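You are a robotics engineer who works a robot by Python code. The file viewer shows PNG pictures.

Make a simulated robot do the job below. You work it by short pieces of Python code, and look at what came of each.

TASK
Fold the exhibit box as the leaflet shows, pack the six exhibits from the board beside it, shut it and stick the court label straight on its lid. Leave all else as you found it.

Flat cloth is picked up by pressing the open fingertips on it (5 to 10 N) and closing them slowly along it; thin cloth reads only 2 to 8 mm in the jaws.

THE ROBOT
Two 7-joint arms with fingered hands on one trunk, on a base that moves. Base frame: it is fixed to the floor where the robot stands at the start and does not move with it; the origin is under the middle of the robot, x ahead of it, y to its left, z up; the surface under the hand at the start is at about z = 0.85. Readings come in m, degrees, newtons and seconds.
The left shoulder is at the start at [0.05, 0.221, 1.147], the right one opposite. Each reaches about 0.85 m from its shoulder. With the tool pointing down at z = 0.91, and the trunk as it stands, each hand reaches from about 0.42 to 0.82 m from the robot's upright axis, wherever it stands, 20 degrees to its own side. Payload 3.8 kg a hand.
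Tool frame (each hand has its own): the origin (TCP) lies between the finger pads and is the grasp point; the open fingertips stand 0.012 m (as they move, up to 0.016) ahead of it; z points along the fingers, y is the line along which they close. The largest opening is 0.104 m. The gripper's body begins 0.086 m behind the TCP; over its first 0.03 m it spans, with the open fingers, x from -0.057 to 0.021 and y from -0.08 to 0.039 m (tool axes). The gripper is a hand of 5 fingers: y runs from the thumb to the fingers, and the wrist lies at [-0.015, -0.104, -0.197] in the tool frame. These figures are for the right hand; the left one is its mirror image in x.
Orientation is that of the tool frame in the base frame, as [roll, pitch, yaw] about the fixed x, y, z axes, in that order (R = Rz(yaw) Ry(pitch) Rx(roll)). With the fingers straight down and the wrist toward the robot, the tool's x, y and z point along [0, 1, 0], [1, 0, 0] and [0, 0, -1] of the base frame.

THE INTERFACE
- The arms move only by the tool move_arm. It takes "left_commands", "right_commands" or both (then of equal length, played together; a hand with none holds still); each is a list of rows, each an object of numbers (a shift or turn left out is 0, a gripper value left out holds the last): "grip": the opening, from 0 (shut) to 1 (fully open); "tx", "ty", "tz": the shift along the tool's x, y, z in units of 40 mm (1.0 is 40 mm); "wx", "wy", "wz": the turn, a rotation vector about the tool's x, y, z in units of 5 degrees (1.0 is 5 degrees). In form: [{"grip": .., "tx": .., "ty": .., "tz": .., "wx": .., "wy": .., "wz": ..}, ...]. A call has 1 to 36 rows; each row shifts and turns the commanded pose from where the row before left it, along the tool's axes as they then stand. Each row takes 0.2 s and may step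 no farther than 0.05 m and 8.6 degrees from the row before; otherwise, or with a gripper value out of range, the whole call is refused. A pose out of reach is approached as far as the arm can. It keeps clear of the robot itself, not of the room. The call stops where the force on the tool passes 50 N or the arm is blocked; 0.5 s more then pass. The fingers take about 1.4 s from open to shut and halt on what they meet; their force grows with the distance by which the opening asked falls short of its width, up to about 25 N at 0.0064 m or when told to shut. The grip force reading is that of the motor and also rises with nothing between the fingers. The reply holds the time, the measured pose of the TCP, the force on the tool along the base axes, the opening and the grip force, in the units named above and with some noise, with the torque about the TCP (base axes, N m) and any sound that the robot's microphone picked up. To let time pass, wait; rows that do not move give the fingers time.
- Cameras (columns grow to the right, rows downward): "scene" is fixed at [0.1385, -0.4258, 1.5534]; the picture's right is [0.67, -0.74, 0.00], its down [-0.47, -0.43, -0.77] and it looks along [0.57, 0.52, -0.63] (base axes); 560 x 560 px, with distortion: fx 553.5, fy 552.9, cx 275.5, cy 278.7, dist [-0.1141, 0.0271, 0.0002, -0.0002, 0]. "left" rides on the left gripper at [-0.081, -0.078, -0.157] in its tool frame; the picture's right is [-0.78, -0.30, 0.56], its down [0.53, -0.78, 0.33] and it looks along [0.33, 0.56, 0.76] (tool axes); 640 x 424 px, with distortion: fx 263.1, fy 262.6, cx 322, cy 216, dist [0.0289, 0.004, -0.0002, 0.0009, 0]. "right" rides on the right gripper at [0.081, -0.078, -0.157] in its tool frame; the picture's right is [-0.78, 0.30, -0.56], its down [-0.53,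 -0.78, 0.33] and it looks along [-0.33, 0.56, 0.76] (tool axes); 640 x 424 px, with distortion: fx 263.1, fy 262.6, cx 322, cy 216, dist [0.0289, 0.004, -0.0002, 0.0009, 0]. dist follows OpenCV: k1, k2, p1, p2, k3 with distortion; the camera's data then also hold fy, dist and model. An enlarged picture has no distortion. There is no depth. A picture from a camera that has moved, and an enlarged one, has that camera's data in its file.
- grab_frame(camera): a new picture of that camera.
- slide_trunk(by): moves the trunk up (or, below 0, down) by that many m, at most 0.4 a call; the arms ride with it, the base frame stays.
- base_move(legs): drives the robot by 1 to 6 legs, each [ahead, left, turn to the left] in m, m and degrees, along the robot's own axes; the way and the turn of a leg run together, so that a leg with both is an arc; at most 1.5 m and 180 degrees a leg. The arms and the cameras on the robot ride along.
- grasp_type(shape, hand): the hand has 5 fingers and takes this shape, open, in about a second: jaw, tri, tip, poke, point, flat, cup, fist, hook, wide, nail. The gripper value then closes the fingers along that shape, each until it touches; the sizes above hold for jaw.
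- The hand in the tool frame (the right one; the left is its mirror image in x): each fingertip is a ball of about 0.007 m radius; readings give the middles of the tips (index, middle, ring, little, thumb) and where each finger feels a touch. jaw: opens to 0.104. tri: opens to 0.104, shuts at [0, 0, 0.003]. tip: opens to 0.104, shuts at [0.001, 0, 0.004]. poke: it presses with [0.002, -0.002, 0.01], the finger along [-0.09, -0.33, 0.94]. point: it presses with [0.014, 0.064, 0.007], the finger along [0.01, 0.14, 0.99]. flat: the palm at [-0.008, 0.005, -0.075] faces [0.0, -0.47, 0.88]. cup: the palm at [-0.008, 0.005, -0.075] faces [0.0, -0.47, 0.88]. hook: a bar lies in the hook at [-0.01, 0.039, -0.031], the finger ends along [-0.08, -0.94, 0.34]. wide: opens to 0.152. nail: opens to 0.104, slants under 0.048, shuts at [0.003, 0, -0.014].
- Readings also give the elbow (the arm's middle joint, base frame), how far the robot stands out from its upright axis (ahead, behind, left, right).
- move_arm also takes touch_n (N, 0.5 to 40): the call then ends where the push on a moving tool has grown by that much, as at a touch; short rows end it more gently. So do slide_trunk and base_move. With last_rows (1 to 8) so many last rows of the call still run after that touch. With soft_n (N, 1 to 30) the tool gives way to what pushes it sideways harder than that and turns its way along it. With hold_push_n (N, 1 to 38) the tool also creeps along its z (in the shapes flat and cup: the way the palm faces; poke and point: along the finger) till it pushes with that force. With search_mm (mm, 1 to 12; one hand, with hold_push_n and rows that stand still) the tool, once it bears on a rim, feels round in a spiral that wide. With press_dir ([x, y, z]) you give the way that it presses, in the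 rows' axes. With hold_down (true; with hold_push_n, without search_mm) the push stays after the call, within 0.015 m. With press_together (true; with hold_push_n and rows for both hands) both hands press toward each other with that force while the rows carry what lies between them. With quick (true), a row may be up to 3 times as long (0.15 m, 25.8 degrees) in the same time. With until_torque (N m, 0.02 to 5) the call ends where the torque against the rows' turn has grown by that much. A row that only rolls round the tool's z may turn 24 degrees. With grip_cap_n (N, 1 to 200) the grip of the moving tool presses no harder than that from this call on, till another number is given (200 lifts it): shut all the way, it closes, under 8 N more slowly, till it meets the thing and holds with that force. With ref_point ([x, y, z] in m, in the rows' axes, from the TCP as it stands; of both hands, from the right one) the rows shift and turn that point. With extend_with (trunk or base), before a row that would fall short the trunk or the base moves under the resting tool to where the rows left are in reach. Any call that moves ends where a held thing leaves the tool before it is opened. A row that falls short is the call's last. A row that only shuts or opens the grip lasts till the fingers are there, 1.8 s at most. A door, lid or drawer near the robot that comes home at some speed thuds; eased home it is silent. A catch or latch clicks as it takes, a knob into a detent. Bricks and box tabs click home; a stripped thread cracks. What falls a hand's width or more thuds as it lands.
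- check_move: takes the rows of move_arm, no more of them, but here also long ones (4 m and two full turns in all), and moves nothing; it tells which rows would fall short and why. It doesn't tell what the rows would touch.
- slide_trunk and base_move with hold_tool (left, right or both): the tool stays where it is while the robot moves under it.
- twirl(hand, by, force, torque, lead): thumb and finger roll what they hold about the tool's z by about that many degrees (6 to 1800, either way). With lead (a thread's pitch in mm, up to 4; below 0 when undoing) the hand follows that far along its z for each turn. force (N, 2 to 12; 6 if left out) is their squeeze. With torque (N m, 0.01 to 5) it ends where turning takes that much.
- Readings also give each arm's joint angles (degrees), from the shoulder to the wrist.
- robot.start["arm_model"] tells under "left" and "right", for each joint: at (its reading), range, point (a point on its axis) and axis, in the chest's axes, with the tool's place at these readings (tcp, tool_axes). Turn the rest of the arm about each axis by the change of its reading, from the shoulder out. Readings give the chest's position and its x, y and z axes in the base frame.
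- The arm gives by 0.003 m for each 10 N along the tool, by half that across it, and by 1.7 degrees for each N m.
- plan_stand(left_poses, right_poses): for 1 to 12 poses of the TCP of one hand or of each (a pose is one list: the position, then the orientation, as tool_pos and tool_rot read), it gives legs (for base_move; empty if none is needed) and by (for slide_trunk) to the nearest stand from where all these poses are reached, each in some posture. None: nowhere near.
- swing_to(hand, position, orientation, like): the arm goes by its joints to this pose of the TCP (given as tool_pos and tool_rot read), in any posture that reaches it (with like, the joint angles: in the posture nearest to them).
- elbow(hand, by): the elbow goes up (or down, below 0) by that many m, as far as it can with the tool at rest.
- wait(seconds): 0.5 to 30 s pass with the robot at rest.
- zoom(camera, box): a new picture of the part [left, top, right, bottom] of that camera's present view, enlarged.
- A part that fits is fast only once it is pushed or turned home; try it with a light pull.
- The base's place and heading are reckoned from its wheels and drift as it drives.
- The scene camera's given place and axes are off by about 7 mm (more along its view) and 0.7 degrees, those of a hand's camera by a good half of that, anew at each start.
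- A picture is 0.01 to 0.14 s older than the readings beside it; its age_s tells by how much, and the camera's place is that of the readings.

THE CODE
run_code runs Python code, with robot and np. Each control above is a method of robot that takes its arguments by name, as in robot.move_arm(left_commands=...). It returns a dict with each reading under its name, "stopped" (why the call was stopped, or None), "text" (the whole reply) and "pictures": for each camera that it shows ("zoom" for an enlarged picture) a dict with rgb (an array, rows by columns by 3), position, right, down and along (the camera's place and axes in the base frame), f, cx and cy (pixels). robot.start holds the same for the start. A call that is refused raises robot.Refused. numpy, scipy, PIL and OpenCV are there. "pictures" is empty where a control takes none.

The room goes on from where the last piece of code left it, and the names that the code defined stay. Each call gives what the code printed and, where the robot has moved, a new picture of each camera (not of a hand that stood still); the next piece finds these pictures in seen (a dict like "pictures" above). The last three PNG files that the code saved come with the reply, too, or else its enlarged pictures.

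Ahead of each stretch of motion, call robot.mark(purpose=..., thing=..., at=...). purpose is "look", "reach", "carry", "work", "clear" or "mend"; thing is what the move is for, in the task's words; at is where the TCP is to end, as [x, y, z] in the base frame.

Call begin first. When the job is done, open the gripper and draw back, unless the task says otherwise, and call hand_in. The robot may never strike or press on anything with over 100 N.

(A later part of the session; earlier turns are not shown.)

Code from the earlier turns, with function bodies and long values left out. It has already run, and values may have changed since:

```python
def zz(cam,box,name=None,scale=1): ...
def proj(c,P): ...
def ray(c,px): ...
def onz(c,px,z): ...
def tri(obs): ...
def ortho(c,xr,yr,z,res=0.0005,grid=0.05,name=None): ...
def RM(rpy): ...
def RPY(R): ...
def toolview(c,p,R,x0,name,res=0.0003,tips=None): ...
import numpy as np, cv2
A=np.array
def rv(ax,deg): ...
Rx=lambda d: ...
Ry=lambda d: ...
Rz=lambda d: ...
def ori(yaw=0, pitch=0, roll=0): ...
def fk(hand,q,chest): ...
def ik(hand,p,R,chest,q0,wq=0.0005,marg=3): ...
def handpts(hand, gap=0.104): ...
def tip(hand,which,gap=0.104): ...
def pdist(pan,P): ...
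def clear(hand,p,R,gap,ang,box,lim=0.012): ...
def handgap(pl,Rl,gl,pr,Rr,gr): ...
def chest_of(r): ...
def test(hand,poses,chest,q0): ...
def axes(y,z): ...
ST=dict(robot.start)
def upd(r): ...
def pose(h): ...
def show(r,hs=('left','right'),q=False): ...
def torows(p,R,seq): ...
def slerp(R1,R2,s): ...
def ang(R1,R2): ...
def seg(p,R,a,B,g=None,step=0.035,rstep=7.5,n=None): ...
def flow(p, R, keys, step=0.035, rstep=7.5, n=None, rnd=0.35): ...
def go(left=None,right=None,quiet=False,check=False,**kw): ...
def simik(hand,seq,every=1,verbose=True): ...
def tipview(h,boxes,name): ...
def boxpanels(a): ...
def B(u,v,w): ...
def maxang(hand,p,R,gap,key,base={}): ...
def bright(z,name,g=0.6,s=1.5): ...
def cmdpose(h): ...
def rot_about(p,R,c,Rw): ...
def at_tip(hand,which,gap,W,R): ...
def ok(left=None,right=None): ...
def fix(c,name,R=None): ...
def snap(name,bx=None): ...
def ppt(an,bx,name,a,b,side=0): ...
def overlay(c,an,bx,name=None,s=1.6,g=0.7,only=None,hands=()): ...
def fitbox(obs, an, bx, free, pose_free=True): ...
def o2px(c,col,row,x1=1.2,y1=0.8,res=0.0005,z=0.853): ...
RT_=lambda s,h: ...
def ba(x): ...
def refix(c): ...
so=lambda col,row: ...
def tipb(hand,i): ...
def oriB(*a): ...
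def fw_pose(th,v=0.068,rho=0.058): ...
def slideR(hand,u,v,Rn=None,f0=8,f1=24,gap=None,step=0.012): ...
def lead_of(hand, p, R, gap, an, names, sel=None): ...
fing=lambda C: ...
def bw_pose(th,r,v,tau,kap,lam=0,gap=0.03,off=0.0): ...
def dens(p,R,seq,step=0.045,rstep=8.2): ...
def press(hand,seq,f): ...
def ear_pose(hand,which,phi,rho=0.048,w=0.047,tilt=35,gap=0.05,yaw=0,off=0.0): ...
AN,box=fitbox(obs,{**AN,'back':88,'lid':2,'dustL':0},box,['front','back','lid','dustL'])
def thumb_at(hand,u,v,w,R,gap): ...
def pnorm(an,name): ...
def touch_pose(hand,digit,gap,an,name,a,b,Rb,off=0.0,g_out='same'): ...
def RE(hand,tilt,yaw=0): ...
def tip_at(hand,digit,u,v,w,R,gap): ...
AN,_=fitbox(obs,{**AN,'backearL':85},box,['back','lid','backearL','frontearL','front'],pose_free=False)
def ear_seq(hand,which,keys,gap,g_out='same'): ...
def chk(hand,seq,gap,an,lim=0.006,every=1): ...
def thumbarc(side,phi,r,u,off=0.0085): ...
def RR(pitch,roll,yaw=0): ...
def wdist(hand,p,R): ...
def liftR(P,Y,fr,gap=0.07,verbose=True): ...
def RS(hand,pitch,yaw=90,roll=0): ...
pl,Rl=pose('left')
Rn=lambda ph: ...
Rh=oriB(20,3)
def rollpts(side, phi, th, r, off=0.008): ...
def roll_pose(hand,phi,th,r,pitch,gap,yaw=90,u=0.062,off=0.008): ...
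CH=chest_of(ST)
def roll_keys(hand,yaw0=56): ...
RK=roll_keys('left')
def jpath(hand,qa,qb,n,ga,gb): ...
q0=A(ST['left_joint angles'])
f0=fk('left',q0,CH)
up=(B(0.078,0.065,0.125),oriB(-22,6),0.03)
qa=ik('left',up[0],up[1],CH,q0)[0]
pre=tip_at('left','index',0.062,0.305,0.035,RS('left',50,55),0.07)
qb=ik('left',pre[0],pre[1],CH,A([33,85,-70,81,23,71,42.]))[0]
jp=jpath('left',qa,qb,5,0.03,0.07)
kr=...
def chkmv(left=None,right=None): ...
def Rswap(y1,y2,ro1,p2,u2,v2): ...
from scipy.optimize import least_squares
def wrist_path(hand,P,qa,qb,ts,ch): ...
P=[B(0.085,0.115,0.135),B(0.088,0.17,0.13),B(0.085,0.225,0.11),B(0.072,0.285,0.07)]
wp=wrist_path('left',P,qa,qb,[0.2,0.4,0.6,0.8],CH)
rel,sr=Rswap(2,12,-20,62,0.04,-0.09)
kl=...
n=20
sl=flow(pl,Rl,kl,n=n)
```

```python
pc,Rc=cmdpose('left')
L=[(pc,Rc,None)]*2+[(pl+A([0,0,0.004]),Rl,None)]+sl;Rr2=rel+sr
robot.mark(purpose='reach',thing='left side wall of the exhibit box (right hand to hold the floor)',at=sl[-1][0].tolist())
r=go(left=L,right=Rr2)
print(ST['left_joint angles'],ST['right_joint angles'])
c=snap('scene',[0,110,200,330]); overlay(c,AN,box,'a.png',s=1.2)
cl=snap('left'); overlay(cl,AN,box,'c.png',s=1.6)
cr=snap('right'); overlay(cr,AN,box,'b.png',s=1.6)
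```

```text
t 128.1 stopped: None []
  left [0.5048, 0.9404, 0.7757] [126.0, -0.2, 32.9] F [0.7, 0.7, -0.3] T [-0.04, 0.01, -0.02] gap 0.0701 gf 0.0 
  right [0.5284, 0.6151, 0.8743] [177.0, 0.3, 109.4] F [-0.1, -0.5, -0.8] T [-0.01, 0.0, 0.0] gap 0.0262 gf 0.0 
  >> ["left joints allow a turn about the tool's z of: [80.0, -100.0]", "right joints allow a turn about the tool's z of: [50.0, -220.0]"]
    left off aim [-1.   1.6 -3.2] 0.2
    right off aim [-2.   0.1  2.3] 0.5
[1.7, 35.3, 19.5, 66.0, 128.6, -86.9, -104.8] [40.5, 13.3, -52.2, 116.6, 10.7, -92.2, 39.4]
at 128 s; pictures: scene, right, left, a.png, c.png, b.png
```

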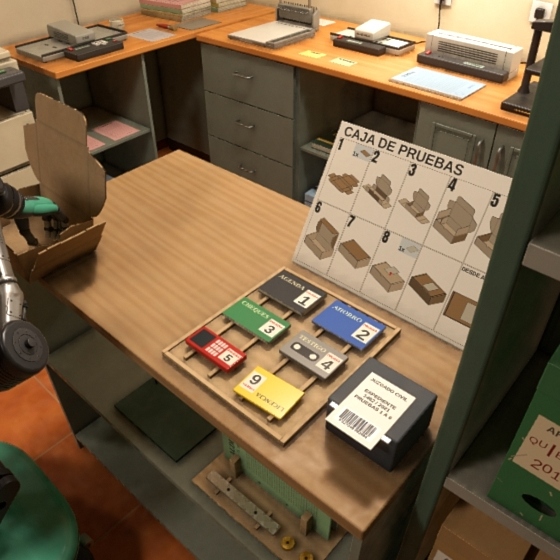

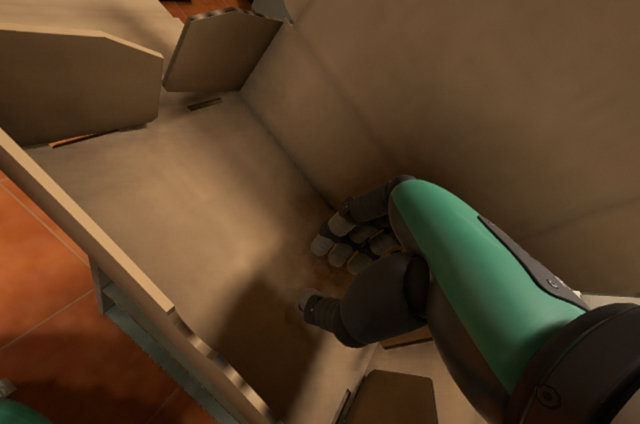

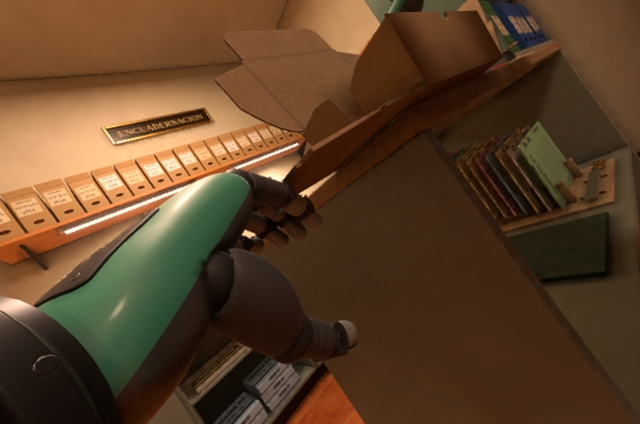

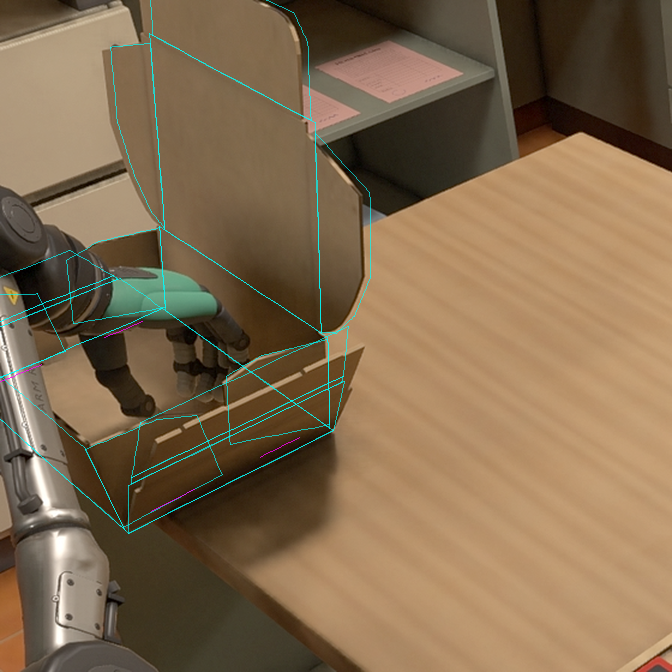

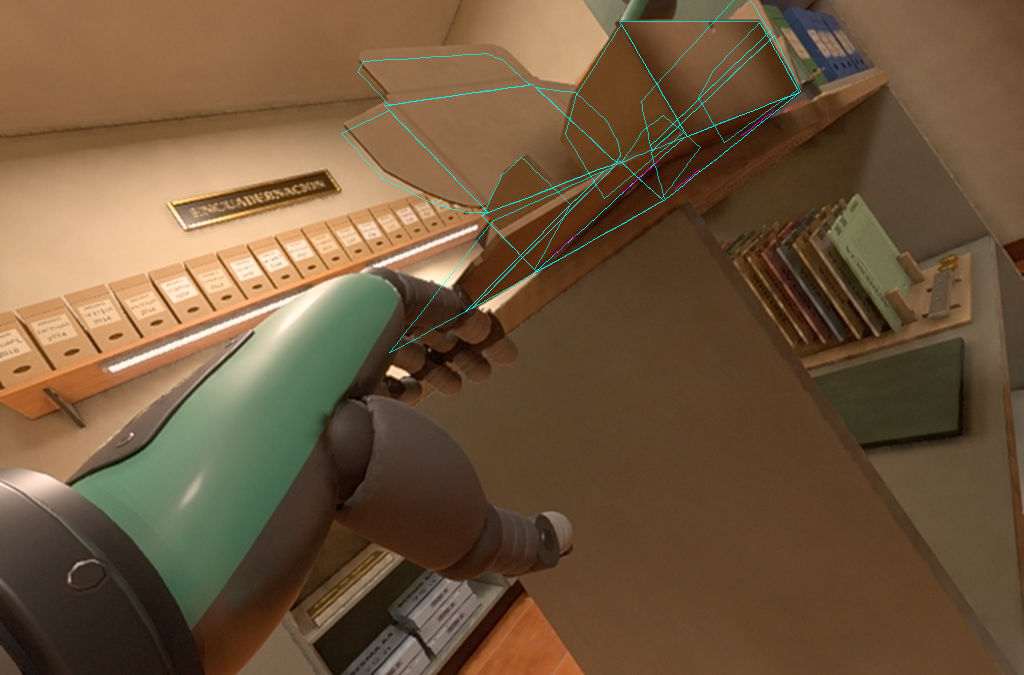

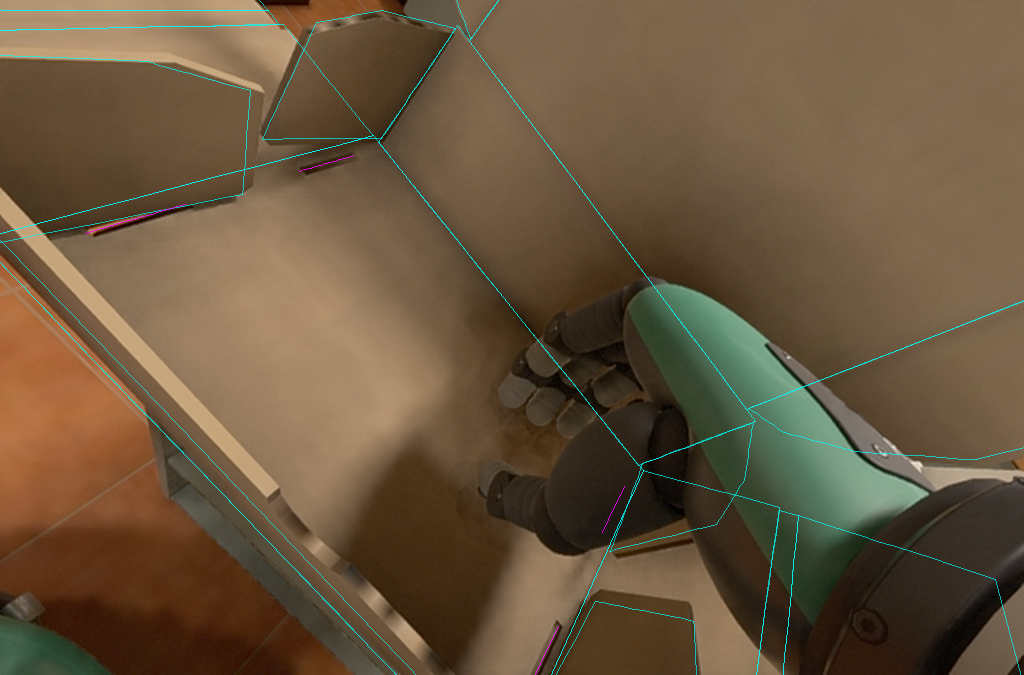

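```python
AN['sideR']=53
pr,Rr_=pose('right');t=pr.copy();t[2]=0.866
robot.mark(purpose='work',thing='floor of the exhibit box (hold it down)',at=t.tolist())
r=press('right',[(t,Rr_,None)]*2,18)
RK=roll_keys('left')
pl,Rl=pose('left')
seq=[(s[0],s[1],None) for s,an in RK[:9]]+[(RK[9][0][0],RK[9][0][1],0.062)]
seq=dens(pl,Rl,seq,step=0.03)
print(len(seq),chkmv(left=seq))
robot.mark(purpose='work',thing='left side wall of the exhibit box',at=seq[-1][0].tolist())
r=go(left=seq)
an={**AN,**RK[9][1]}
c=snap('scene',[0,110,200,330]); overlay(c,an,box,'a.png',s=1.2)
cl=snap('left'); overlay(cl,an,box,'c.png',s=1.6)
cr=snap('right'); overlay(cr,an,box,'b.png',s=1.6)
print([np.round(tipb('left',i),4) for i in range(5)])
```

```text
t 129.0 stopped: None [('right_touch', [None, None, None, None, [0.0027, -0.0216, 0.0117]])]
  left [0.5032, 0.9409, 0.7769] [126.0, -0.3, 33.0] F [0.7, -0.2, 0.1] T [0.03, 0.01, 0.02] gap 0.0701 gf 0.1 
  right [0.5272, 0.6173, 0.8661] [177.0, -0.1, 109.4] F [-3.0, -1.9, 22.0] T [-0.11, 0.53, 0.03] gap 0.0279 gf 0.1 
  >> ["right joints allow a turn about the tool's z of: [50.0, -220.0]"]
    right off aim [-1.2  2.2  0.1] 0.4
17 every row is in reach
t 132.9 stopped: None [('left_touch', [[-0.0055, 0.0356, 0.0087], [0.0109, 0.0389, 0.0121], None, None, [0.0006, -0.0276, 0.0073]]), ('right_touch', [None, None, None, None, [0.004, -0.0235, 0.0122]])]
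  left [0.5181, 0.762, 0.9162] [138.6, -0.4, -1.1] F [0.3, 2.8, 1.1] T [0.01, -0.02, 0.01] gap 0.0584 gf 0.1 
  right [0.53, 0.6158, 0.8668] [177.0, -0.1, 109.4] F [0.4, -2.5, 17.6] T [-0.12, 0.46, 0.08] gap 0.0241 gf 0.1 
  >> ["left joints allow a turn about the tool's z of: [110.0, -80.0]"]
    left off aim [ 1.  -0.4  0.6] 0.6
[array([0.0671, 0.0787, 0.0882]), array([0.0839, 0.0765, 0.0896]), array([0.0996, 0.0822, 0.0912]), array([0.1148, 0.0902, 0.0985]), array([0.073 , 0.1327, 0.0421])]
at 133 s; pictures: scene, right, left, a.png, c.png, b.png
```

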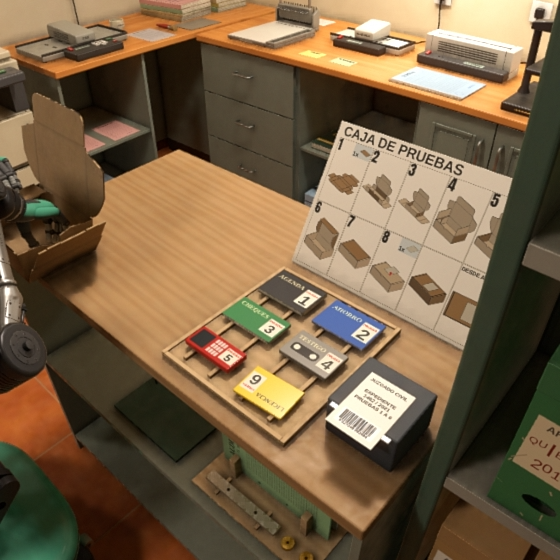

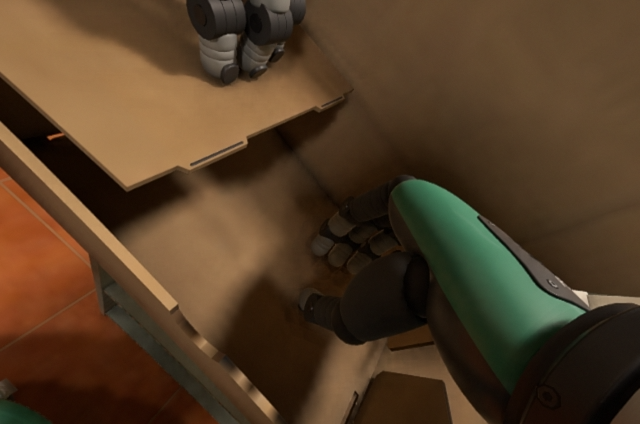

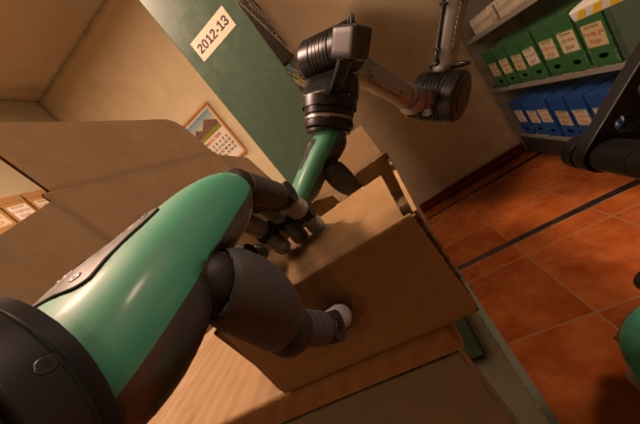

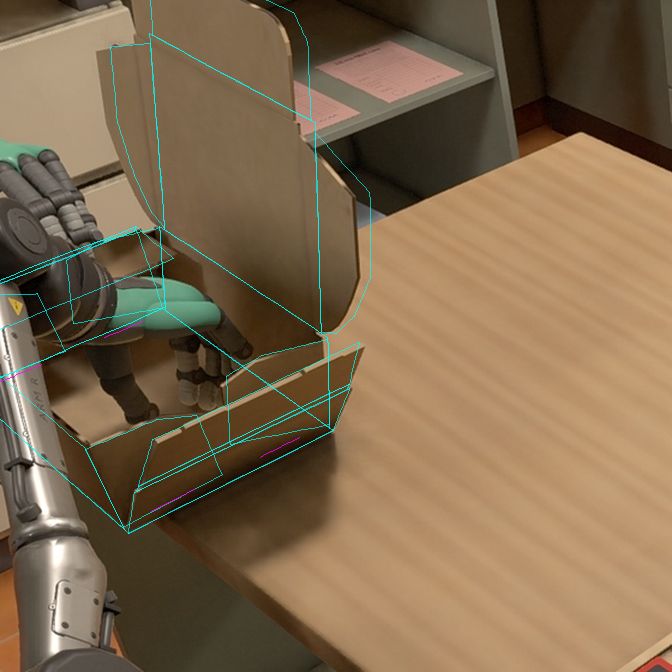

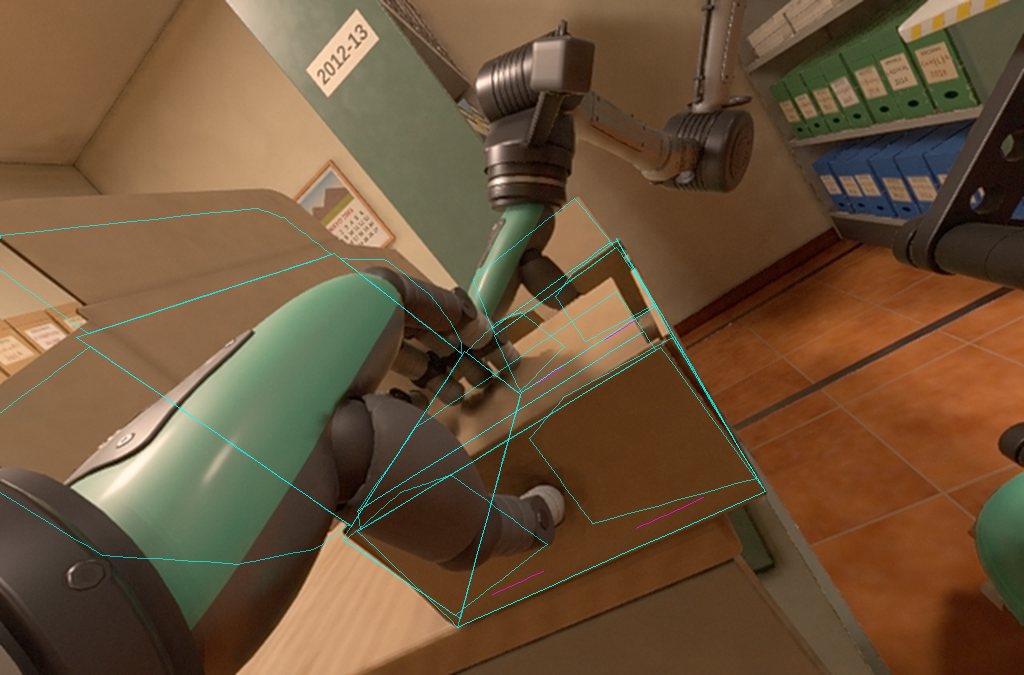

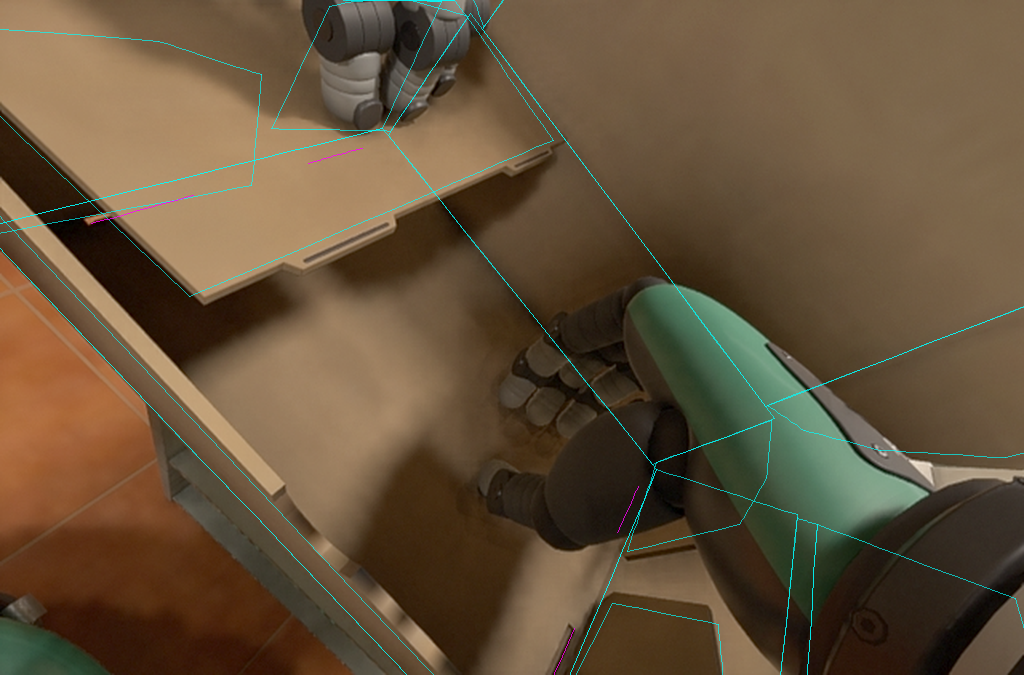

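```python
pl,Rl=pose('left')
ks=[s for s,an in RK[10:]]
seq=[];pp,RRp,gp=pl,Rl,0.062
for s in ks:
    seq+= [((pp+s[0])/2,slerp(RRp,s[1],0.5),(gp+s[2])/2),s];pp,RRp,gp=s
seq+=[(pp,RRp,0.006)]*2
print(len(seq),chkmv(left=seq))
robot.mark(purpose='work',thing='left inner wall of the exhibit box',at=seq[-1][0].tolist())
r=go(left=seq);print(r['text'])
an={**AN,**RK[-1][1],'back':86,'frontearL':90,'backearL':90}
c=snap('scene',[0,110,200,330]); overlay(c,an,box,'a.png',s=1.2)
cl=snap('left'); overlay(cl,an,box,'c.png',s=1.6)
cr=snap('right'); overlay(cr,an,box,'b.png',s=1.6)
print([np.round(tipb('left',i),4) for i in range(5)])
```

```text
12 every row is in reach
t 137.3 stopped: None [('left_touch', [[-0.0059, 0.0153, 0.0056], [0.0107, 0.0155, 0.0054], None, None, [-0.0004, -0.006, 0.0006]]), ('right_touch', [None, None, None, None, [0.0043, -0.0238, 0.0122]])]
  left [0.5172, 0.7735, 0.8919] [-179.6, 0.2, -0.7] F [0.0, -1.8, 0.1] T [-0.05, 0.0, 0.01] gap 0.0242 gf 13.6 
  right [0.5301, 0.6159, 0.8665] [177.0, -0.1, 109.4] F [1.4, -0.6, 19.2] T [-0.11, 0.38, 0.0] gap 0.0256 gf 0.1 
  >> ["left joints allow a turn about the tool's z of: [140.0, -130.0]"]
    left off aim [-0.1  0.5  0.9] 0.6
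time_s: 137.3
left_tool_pos: [0.5172, 0.7735, 0.8919]
left_tool_rot: [-179.6, 0.2, -0.7]
left_force: [0.0, -1.8, 0.1]
left_mean force: [0.04, -2.47, 0.67]
left_ft_torque: [-0.05, 0.0, 0.01]
left_finger_gap: 0.0242
left_gripper_force: 13.6
left_shape: jaw
left_fingertips: [[-0.0062, 0.0195, 0.0041], [0.0113, 0.0215, 0.0041], [0.0271, 0.0233, 0.0004], [0.0425, 0.0183, -0.0124], [-0.0008, -0.0109, 0.0011]]
left_touch: [[-0.0059, 0.0153, 0.0056], [0.0107, 0.0155, 0.0054], -, -, [-0.0004, -0.006, 0.0006]]
left_joint angles: [37.9, 52.7, -24.5, 106.8, 92.8, -88.6, -55.6]
left_elbow: [0.25, 1.0133, 1.0015]
right_tool_pos: [0.5301, 0.6159, 0.8665]
right_tool_rot: [177.0, -0.1, 109.4]
right_force: [1.4, -0.6, 19.2]
right_mean force: [0.17, -0.35, 19.18]
right_still pressing with: 18
right_ft_torque: [-0.11, 0.38, 0.0]
right_finger_gap: 0.0256
right_gripper_force: 0.1
right_shape: jaw
right_fingertips: [[0.0063, 0.0188, 0.0043], [-0.0105, 0.0187, 0.0045], [-0.0271, 0.0207, -0.0002], [-0.0434, 0.0224, -0.0116], [-0.0001, -0.0197, 0.0035]]
right_touch: [-, -, -, -, [0.0043, -0.0238, 0.0122]]
right_joint angles: [39.6, 13.5, -52.4, 115.6, 10.4, -90.4, 39.4]
right_elbow: [0.2933, 0.302, 0.907]
left joints allow a turn about the tool's z of: [140.0, -130.0]
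trunk travel left (down, up): [-0.226, 0.23]
robot x, y, heading: [0.08, 0.5668, -0.5]
stands out: [0.511, 0.332, 0.525, 0.342]
chest position: [0.0883, 0.5677, 1.1539]
chest axes: [[0.9905, -0.0092, -0.1374], [0.0094, 1.0, 0.0005], [0.1374, -0.0017, 0.9905]]
[array([0.0658, 0.1017, 0.0377]), array([0.0833, 0.0998, 0.0376]), array([0.0992, 0.0981, 0.0412]), array([0.1146, 0.1031, 0.054 ]), array([0.0711, 0.1321, 0.0409])]
at 137 s; pictures: scene, left, a.png, c.png, b.png
```

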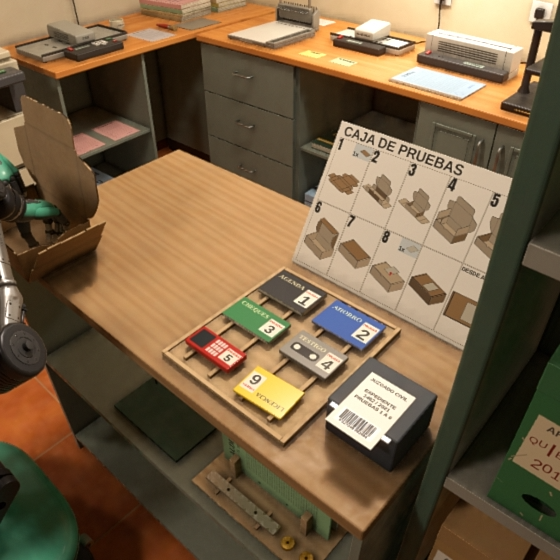

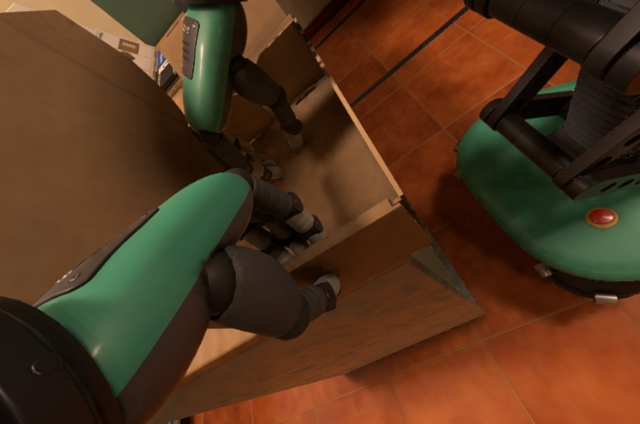

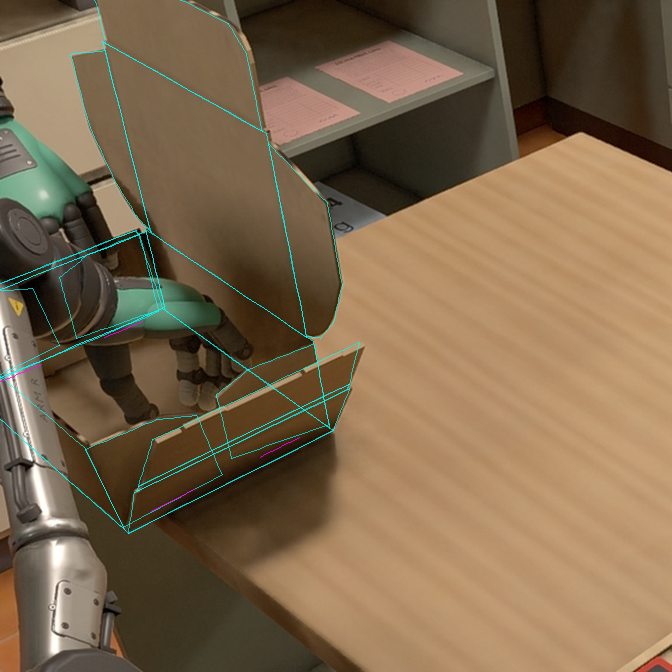

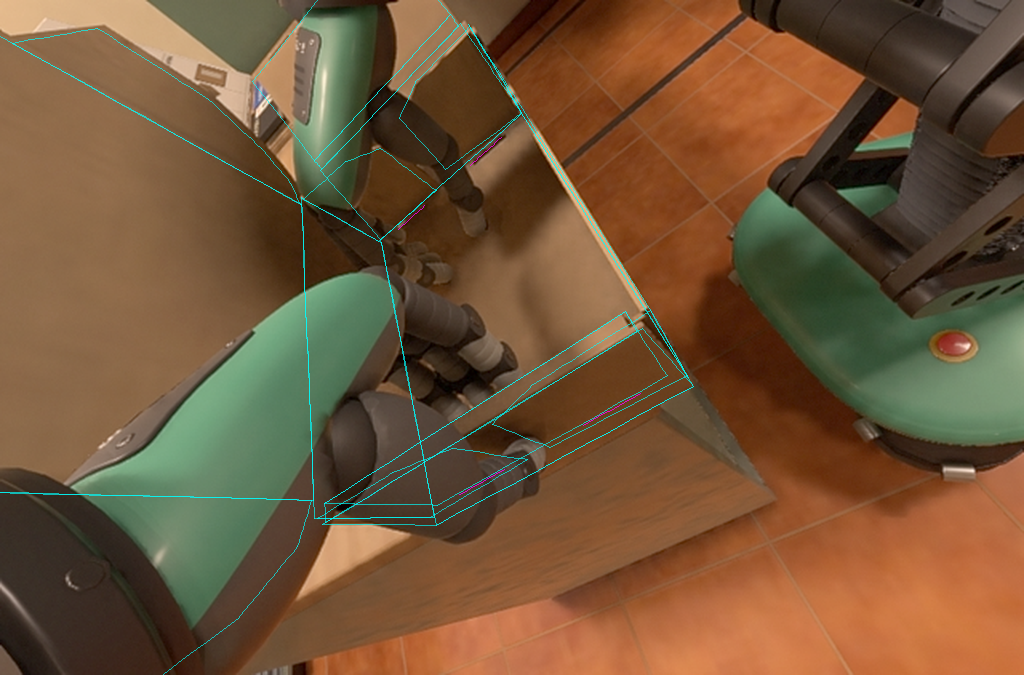

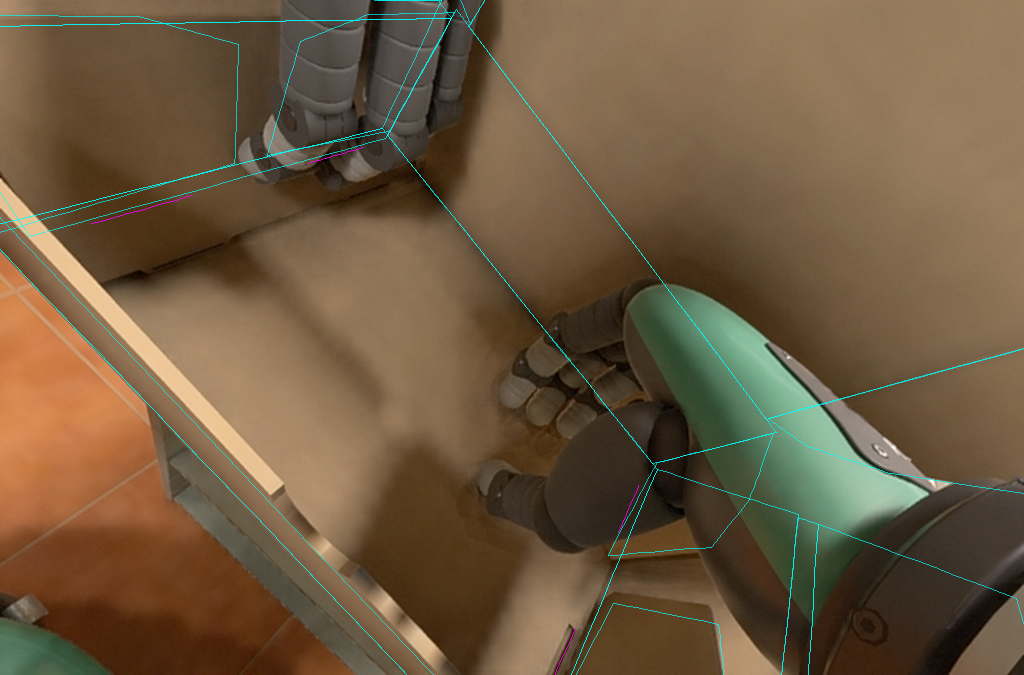

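```python
z=snap('right',[30,60,300,240]); bright(z,'a.png',0.55,1.6)
z2=snap('left',[330,170,450,260]); bright(z2,'b.png',0.7,1.4)
for px in [(145,273),(240,238),(338,202),(425,170)]:
    print(np.round(box[1].T@(onz(cr,(px[0]/1.6,px[1]/1.6),0.853)-box[0]),4))
print(z['rgb'].shape,z2['rgb'].shape)
```

```text
[0.024  0.0951 0.003 ]
[0.0569 0.095  0.003 ]
[0.1036 0.0948 0.003 ]
[0.1631 0.0946 0.003 ]
(422, 640, 3) (422, 640, 3)
at 137 s; pictures: a.png, b.png
```

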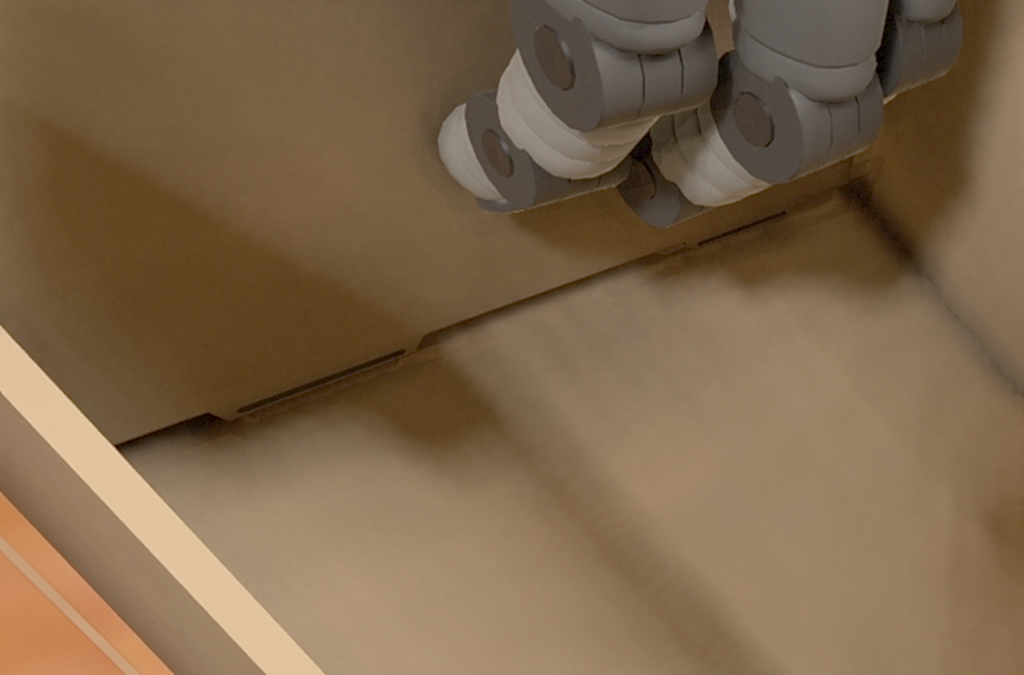

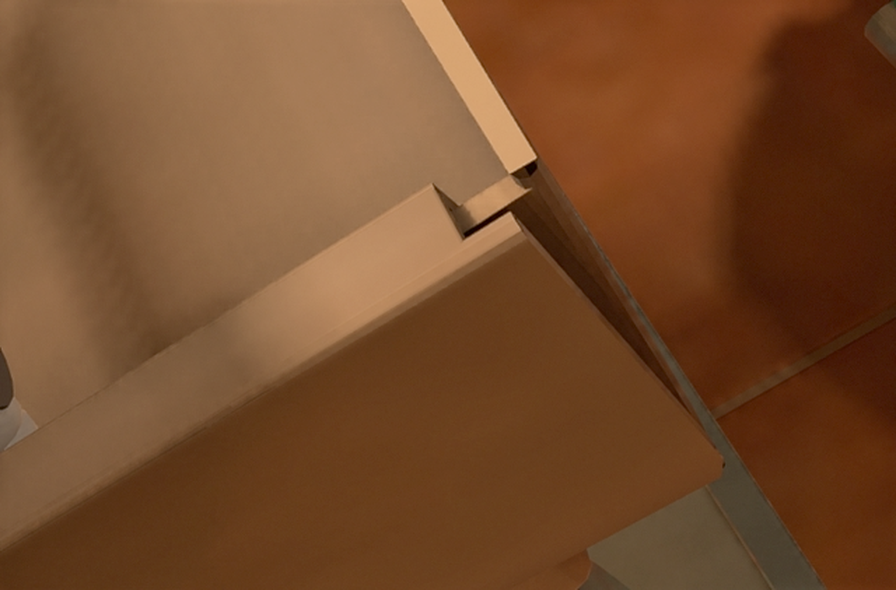

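```python
r=upd(robot.move_arm(left_commands=[{'grip':0.0}]*3));print(r['text'][:900])
print([k for k in r if 'sound' in k or 'hear' in k])
z=snap('right',[30,60,300,240]); bright(z,'a.png',0.55,1.6)
print([np.round(tipb('left',i),4) for i in range(5)])
```

```text
time_s: 138.4
left_tool_pos: [0.5173, 0.7735, 0.8922]
left_tool_rot: [-179.6, 0.2, -0.7]
left_force: [-0.5, -1.5, 1.5]
left_mean force: [-0.3, -1.92, 1.03]
left_ft_torque: [-0.09, -0.02, -0.02]
left_finger_gap: 0.0211
left_gripper_force: 22.2
left_shape: jaw
left_fingertips: [[-0.0054, 0.019, 0.0033], [0.0107, 0.0204, 0.0036], [0.0267, 0.0192, -0.0005], [0.0433, 0.0157, -0.0126], [-0.0008, -0.0109, 0.0011]]
left_touch: [[-0.0061, 0.0145, 0.0053], [0.0115, 0.0156, 0.0051], [0.0268, 0.0145, 0.001], -, [-0.0011, -0.006, 0.0015]]
left_joint angles: [38.0, 52.7, -24.4, 106.7, 92.9, -88.7, -55.7]
left_elbow: [0.2488, 1.014, 0.9995]
right_tool_pos: [0.5299, 0.6158, 0.8665]
right_tool_rot: [176.9, -0.2, 109.3]
right_force: [0.1, -0.7, 17.9]
right_mean force: [1.14, 0.1, 16.95]
right_still pressing with: 18
right_ft_torque: [-0.04, 0.4, 0.03]
right_finger_gap: 0.0256
right_gripper_force: 0.1
righ
[]
[array([0.0667, 0.1022, 0.0388]), array([0.0828, 0.1009, 0.0384]), array([0.0988, 0.1022, 0.0425]), array([0.1155, 0.1057, 0.0545]), array([0.0712, 0.1321, 0.0412])]
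at 138 s; pictures: scene, left, a.png
```

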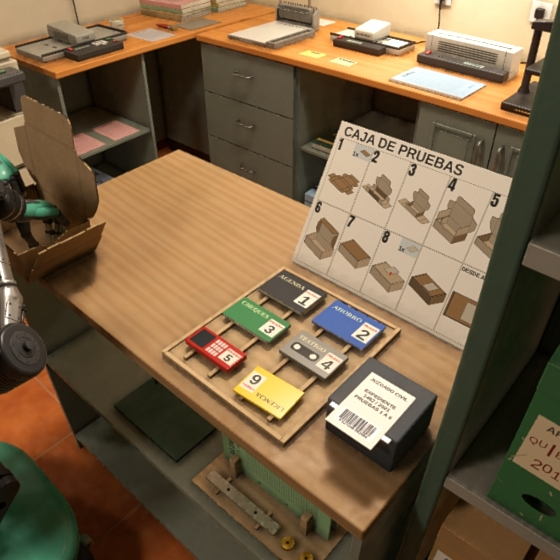

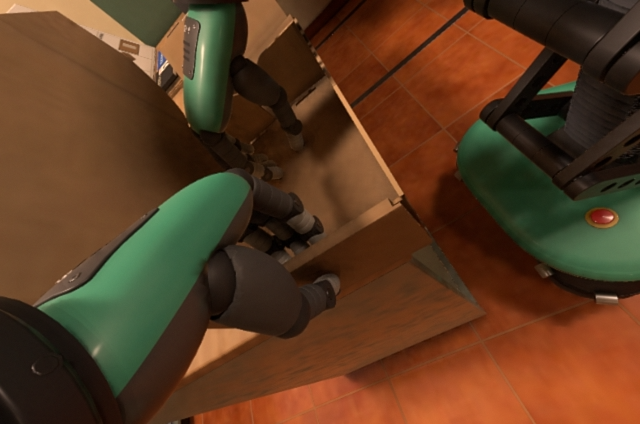

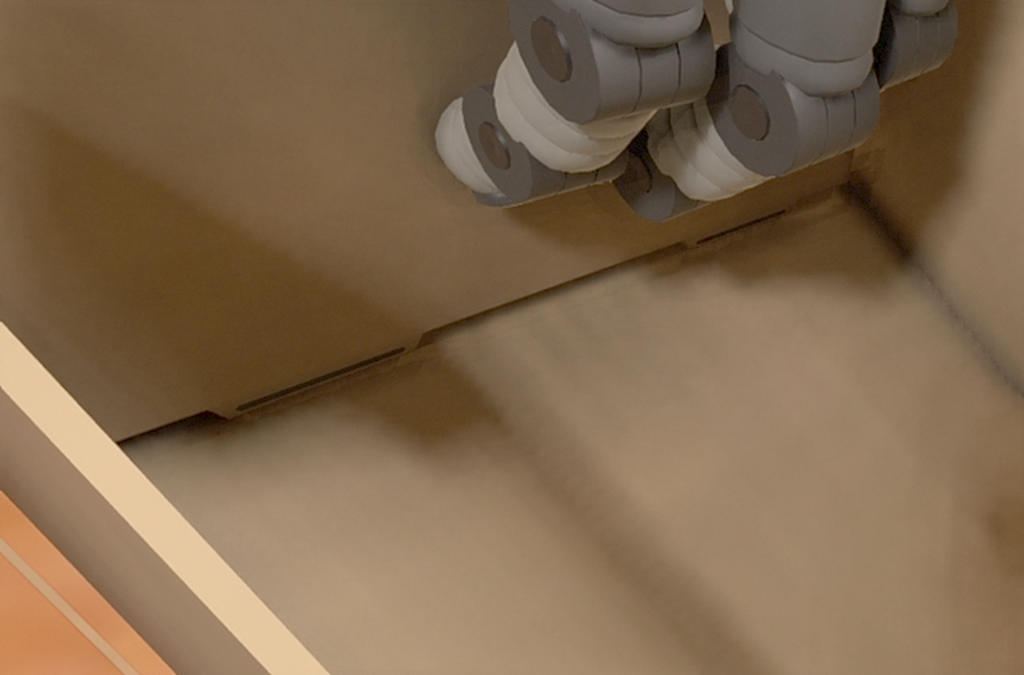

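```python
pl,Rl=pose('left');cth=pl+Rl@A([0,-0.007,0.001])
seq=[]
for a in (3,6,9,12,12):
    pp,RRp=rot_about(pl,Rl,cth,box[1]@Rx(-a)@box[1].T);seq.append((pp,RRp,None))
print(np.round(seq[-1][1],2))
r=go(left=seq);print(r['text'][:700])
z=snap('right',[30,60,300,240]); bright(z,'a.png',0.55,1.6)
z2=snap('left',[330,170,450,260]); bright(z2,'b.png',0.7,1.4)
print([np.round(tipb('left',i),4) for i in range(5)])
```

```text
[[ 1.   -0.01 -0.01]
 [-0.01 -0.98 -0.2 ]
 [-0.    0.2  -0.98]]
t 139.9 stopped: None [('left_touch', [[-0.0062, 0.0122, 0.0027], [0.0111, 0.0106, 0.0023], [0.0266, 0.0111, -0.0014], [0.0419, 0.0108, -0.0125], [-0.0023, -0.0033, 0.0013]]), ('right_touch', [None, None, None, None, [0.0028, -0.0246, 0.0127]])]
  left [0.5175, 0.7765, 0.8916] [168.6, 0.3, -1.1] F [0.4, 3.1, 0.5] T [0.13, 0.0, -0.11] gap 0.0171 gf 25.0 
  right [0.5296, 0.6167, 0.8667] [176.9, -0.1, 109.5] F [0.0, -1.9, 17.1] T [-0.08, 0.34, 0.01] gap 0.0263 gf 0.0 
  >> ["left joints allow a turn about the tool's z of: [130.0, -200.0]"]
    left off aim [ 0.2  2.6 -2. ] 0.4
time_s: 139.9
left_tool_pos: [0.5175, 0.7765, 0.8916]
left_tool_rot: [168.6, 0.3, -1.1]
left_force: [0.4, 3.1, 0.5]
left_ft_torque: [0.13, 0.0, -0.11]
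left_finger_gap: 0.0171
left_gripper_force: 25.0
left_shape: jaw
left_fingertips: [[-0.007, 0.0152, 0.0034], [0.0114, 0.0154, 0.0034], [0.0266, 0.0184, -0.0015], [0.0418, 0.017, -0.0125], [-0.0019, -0.0072, 0.0017]]
left_touch: [[-0.0062, 0.0122, 0.0027], [0.0111, 0.0106, 0.0023], [0.0266, 0.0111, -0.0014], [0.0419, 0.0108, -0.0125], [-0.0023, -0.0033, 0.0013]]
left_joint angles: [31.3, 52.7, -17.8, 102.7, 102.5, -85.7, -64.0]
left_elbow: [0.2317, 1.0156, 0.991]
right_tool_pos: [0.5296, 0.6167, 0.8667]
right_tool_rot: [176.9, -0.1, 109.5]
righ
[array([0.0652, 0.1087, 0.0413]), array([0.0836, 0.1085, 0.0413]), array([0.0988, 0.1065, 0.0466]), array([0.114, 0.11 , 0.057]), array([0.0703, 0.131 , 0.0385])]
at 140 s; pictures: scene, left, a.png, b.png
```

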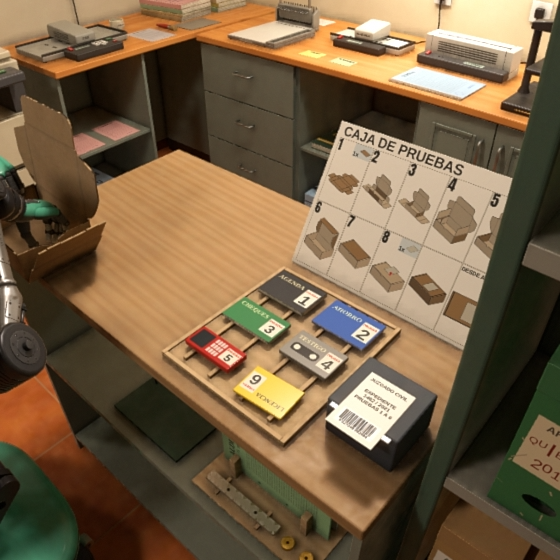

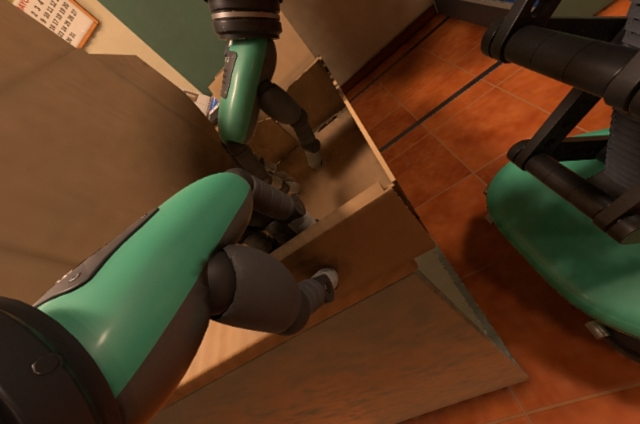

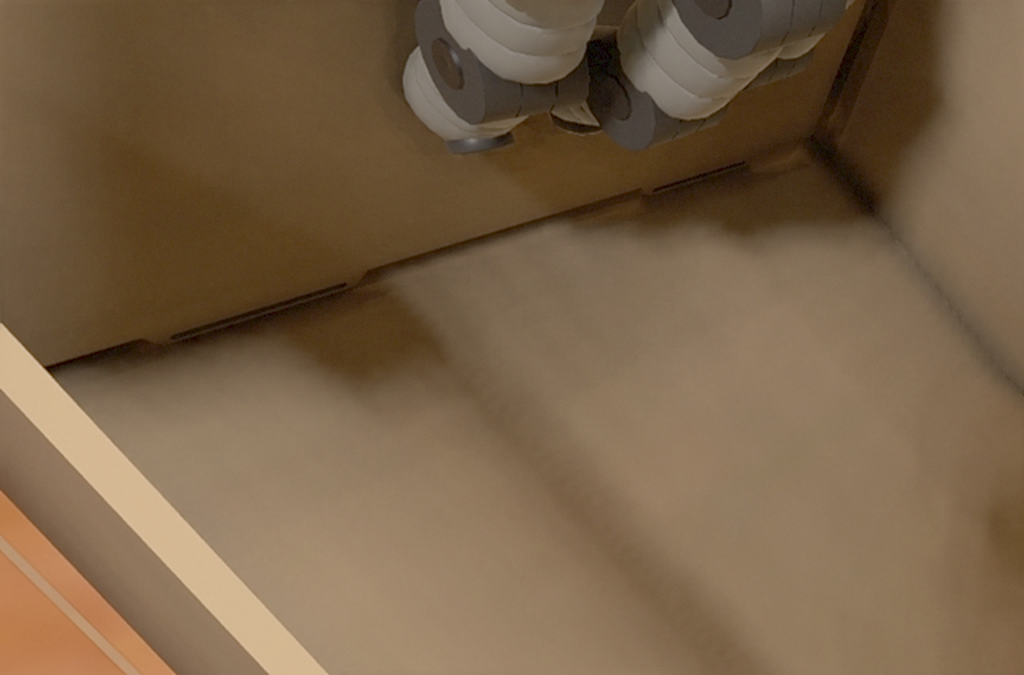

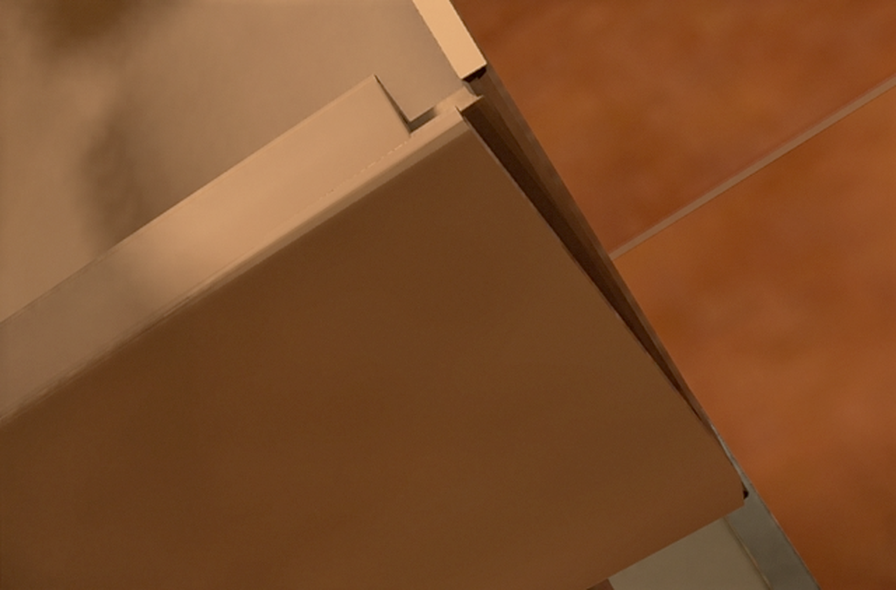

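```python
def inbox(P): return box[1].T@(P-box[0])
for px in [(162,346),(350,287),(650,198),(750,167)]:
    print(np.round(inbox(onz(z,(px[0]/1.6,px[1]/1.6),0.853)),4))
an={**AN,**RK[-1][1],'back':86,'frontearL':90,'backearL':90}
overlay(z,an,box,'a.png',s=1.6,g=0.55)
overlay(z2,an,box,'b.png',s=1.4)
```

```text
[0.0257 0.108  0.003 ]
[0.052 0.108 0.003]
[0.1098 0.1069 0.003 ]
[0.1362 0.1067 0.003 ]
at 140 s; pictures: a.png, b.png
```

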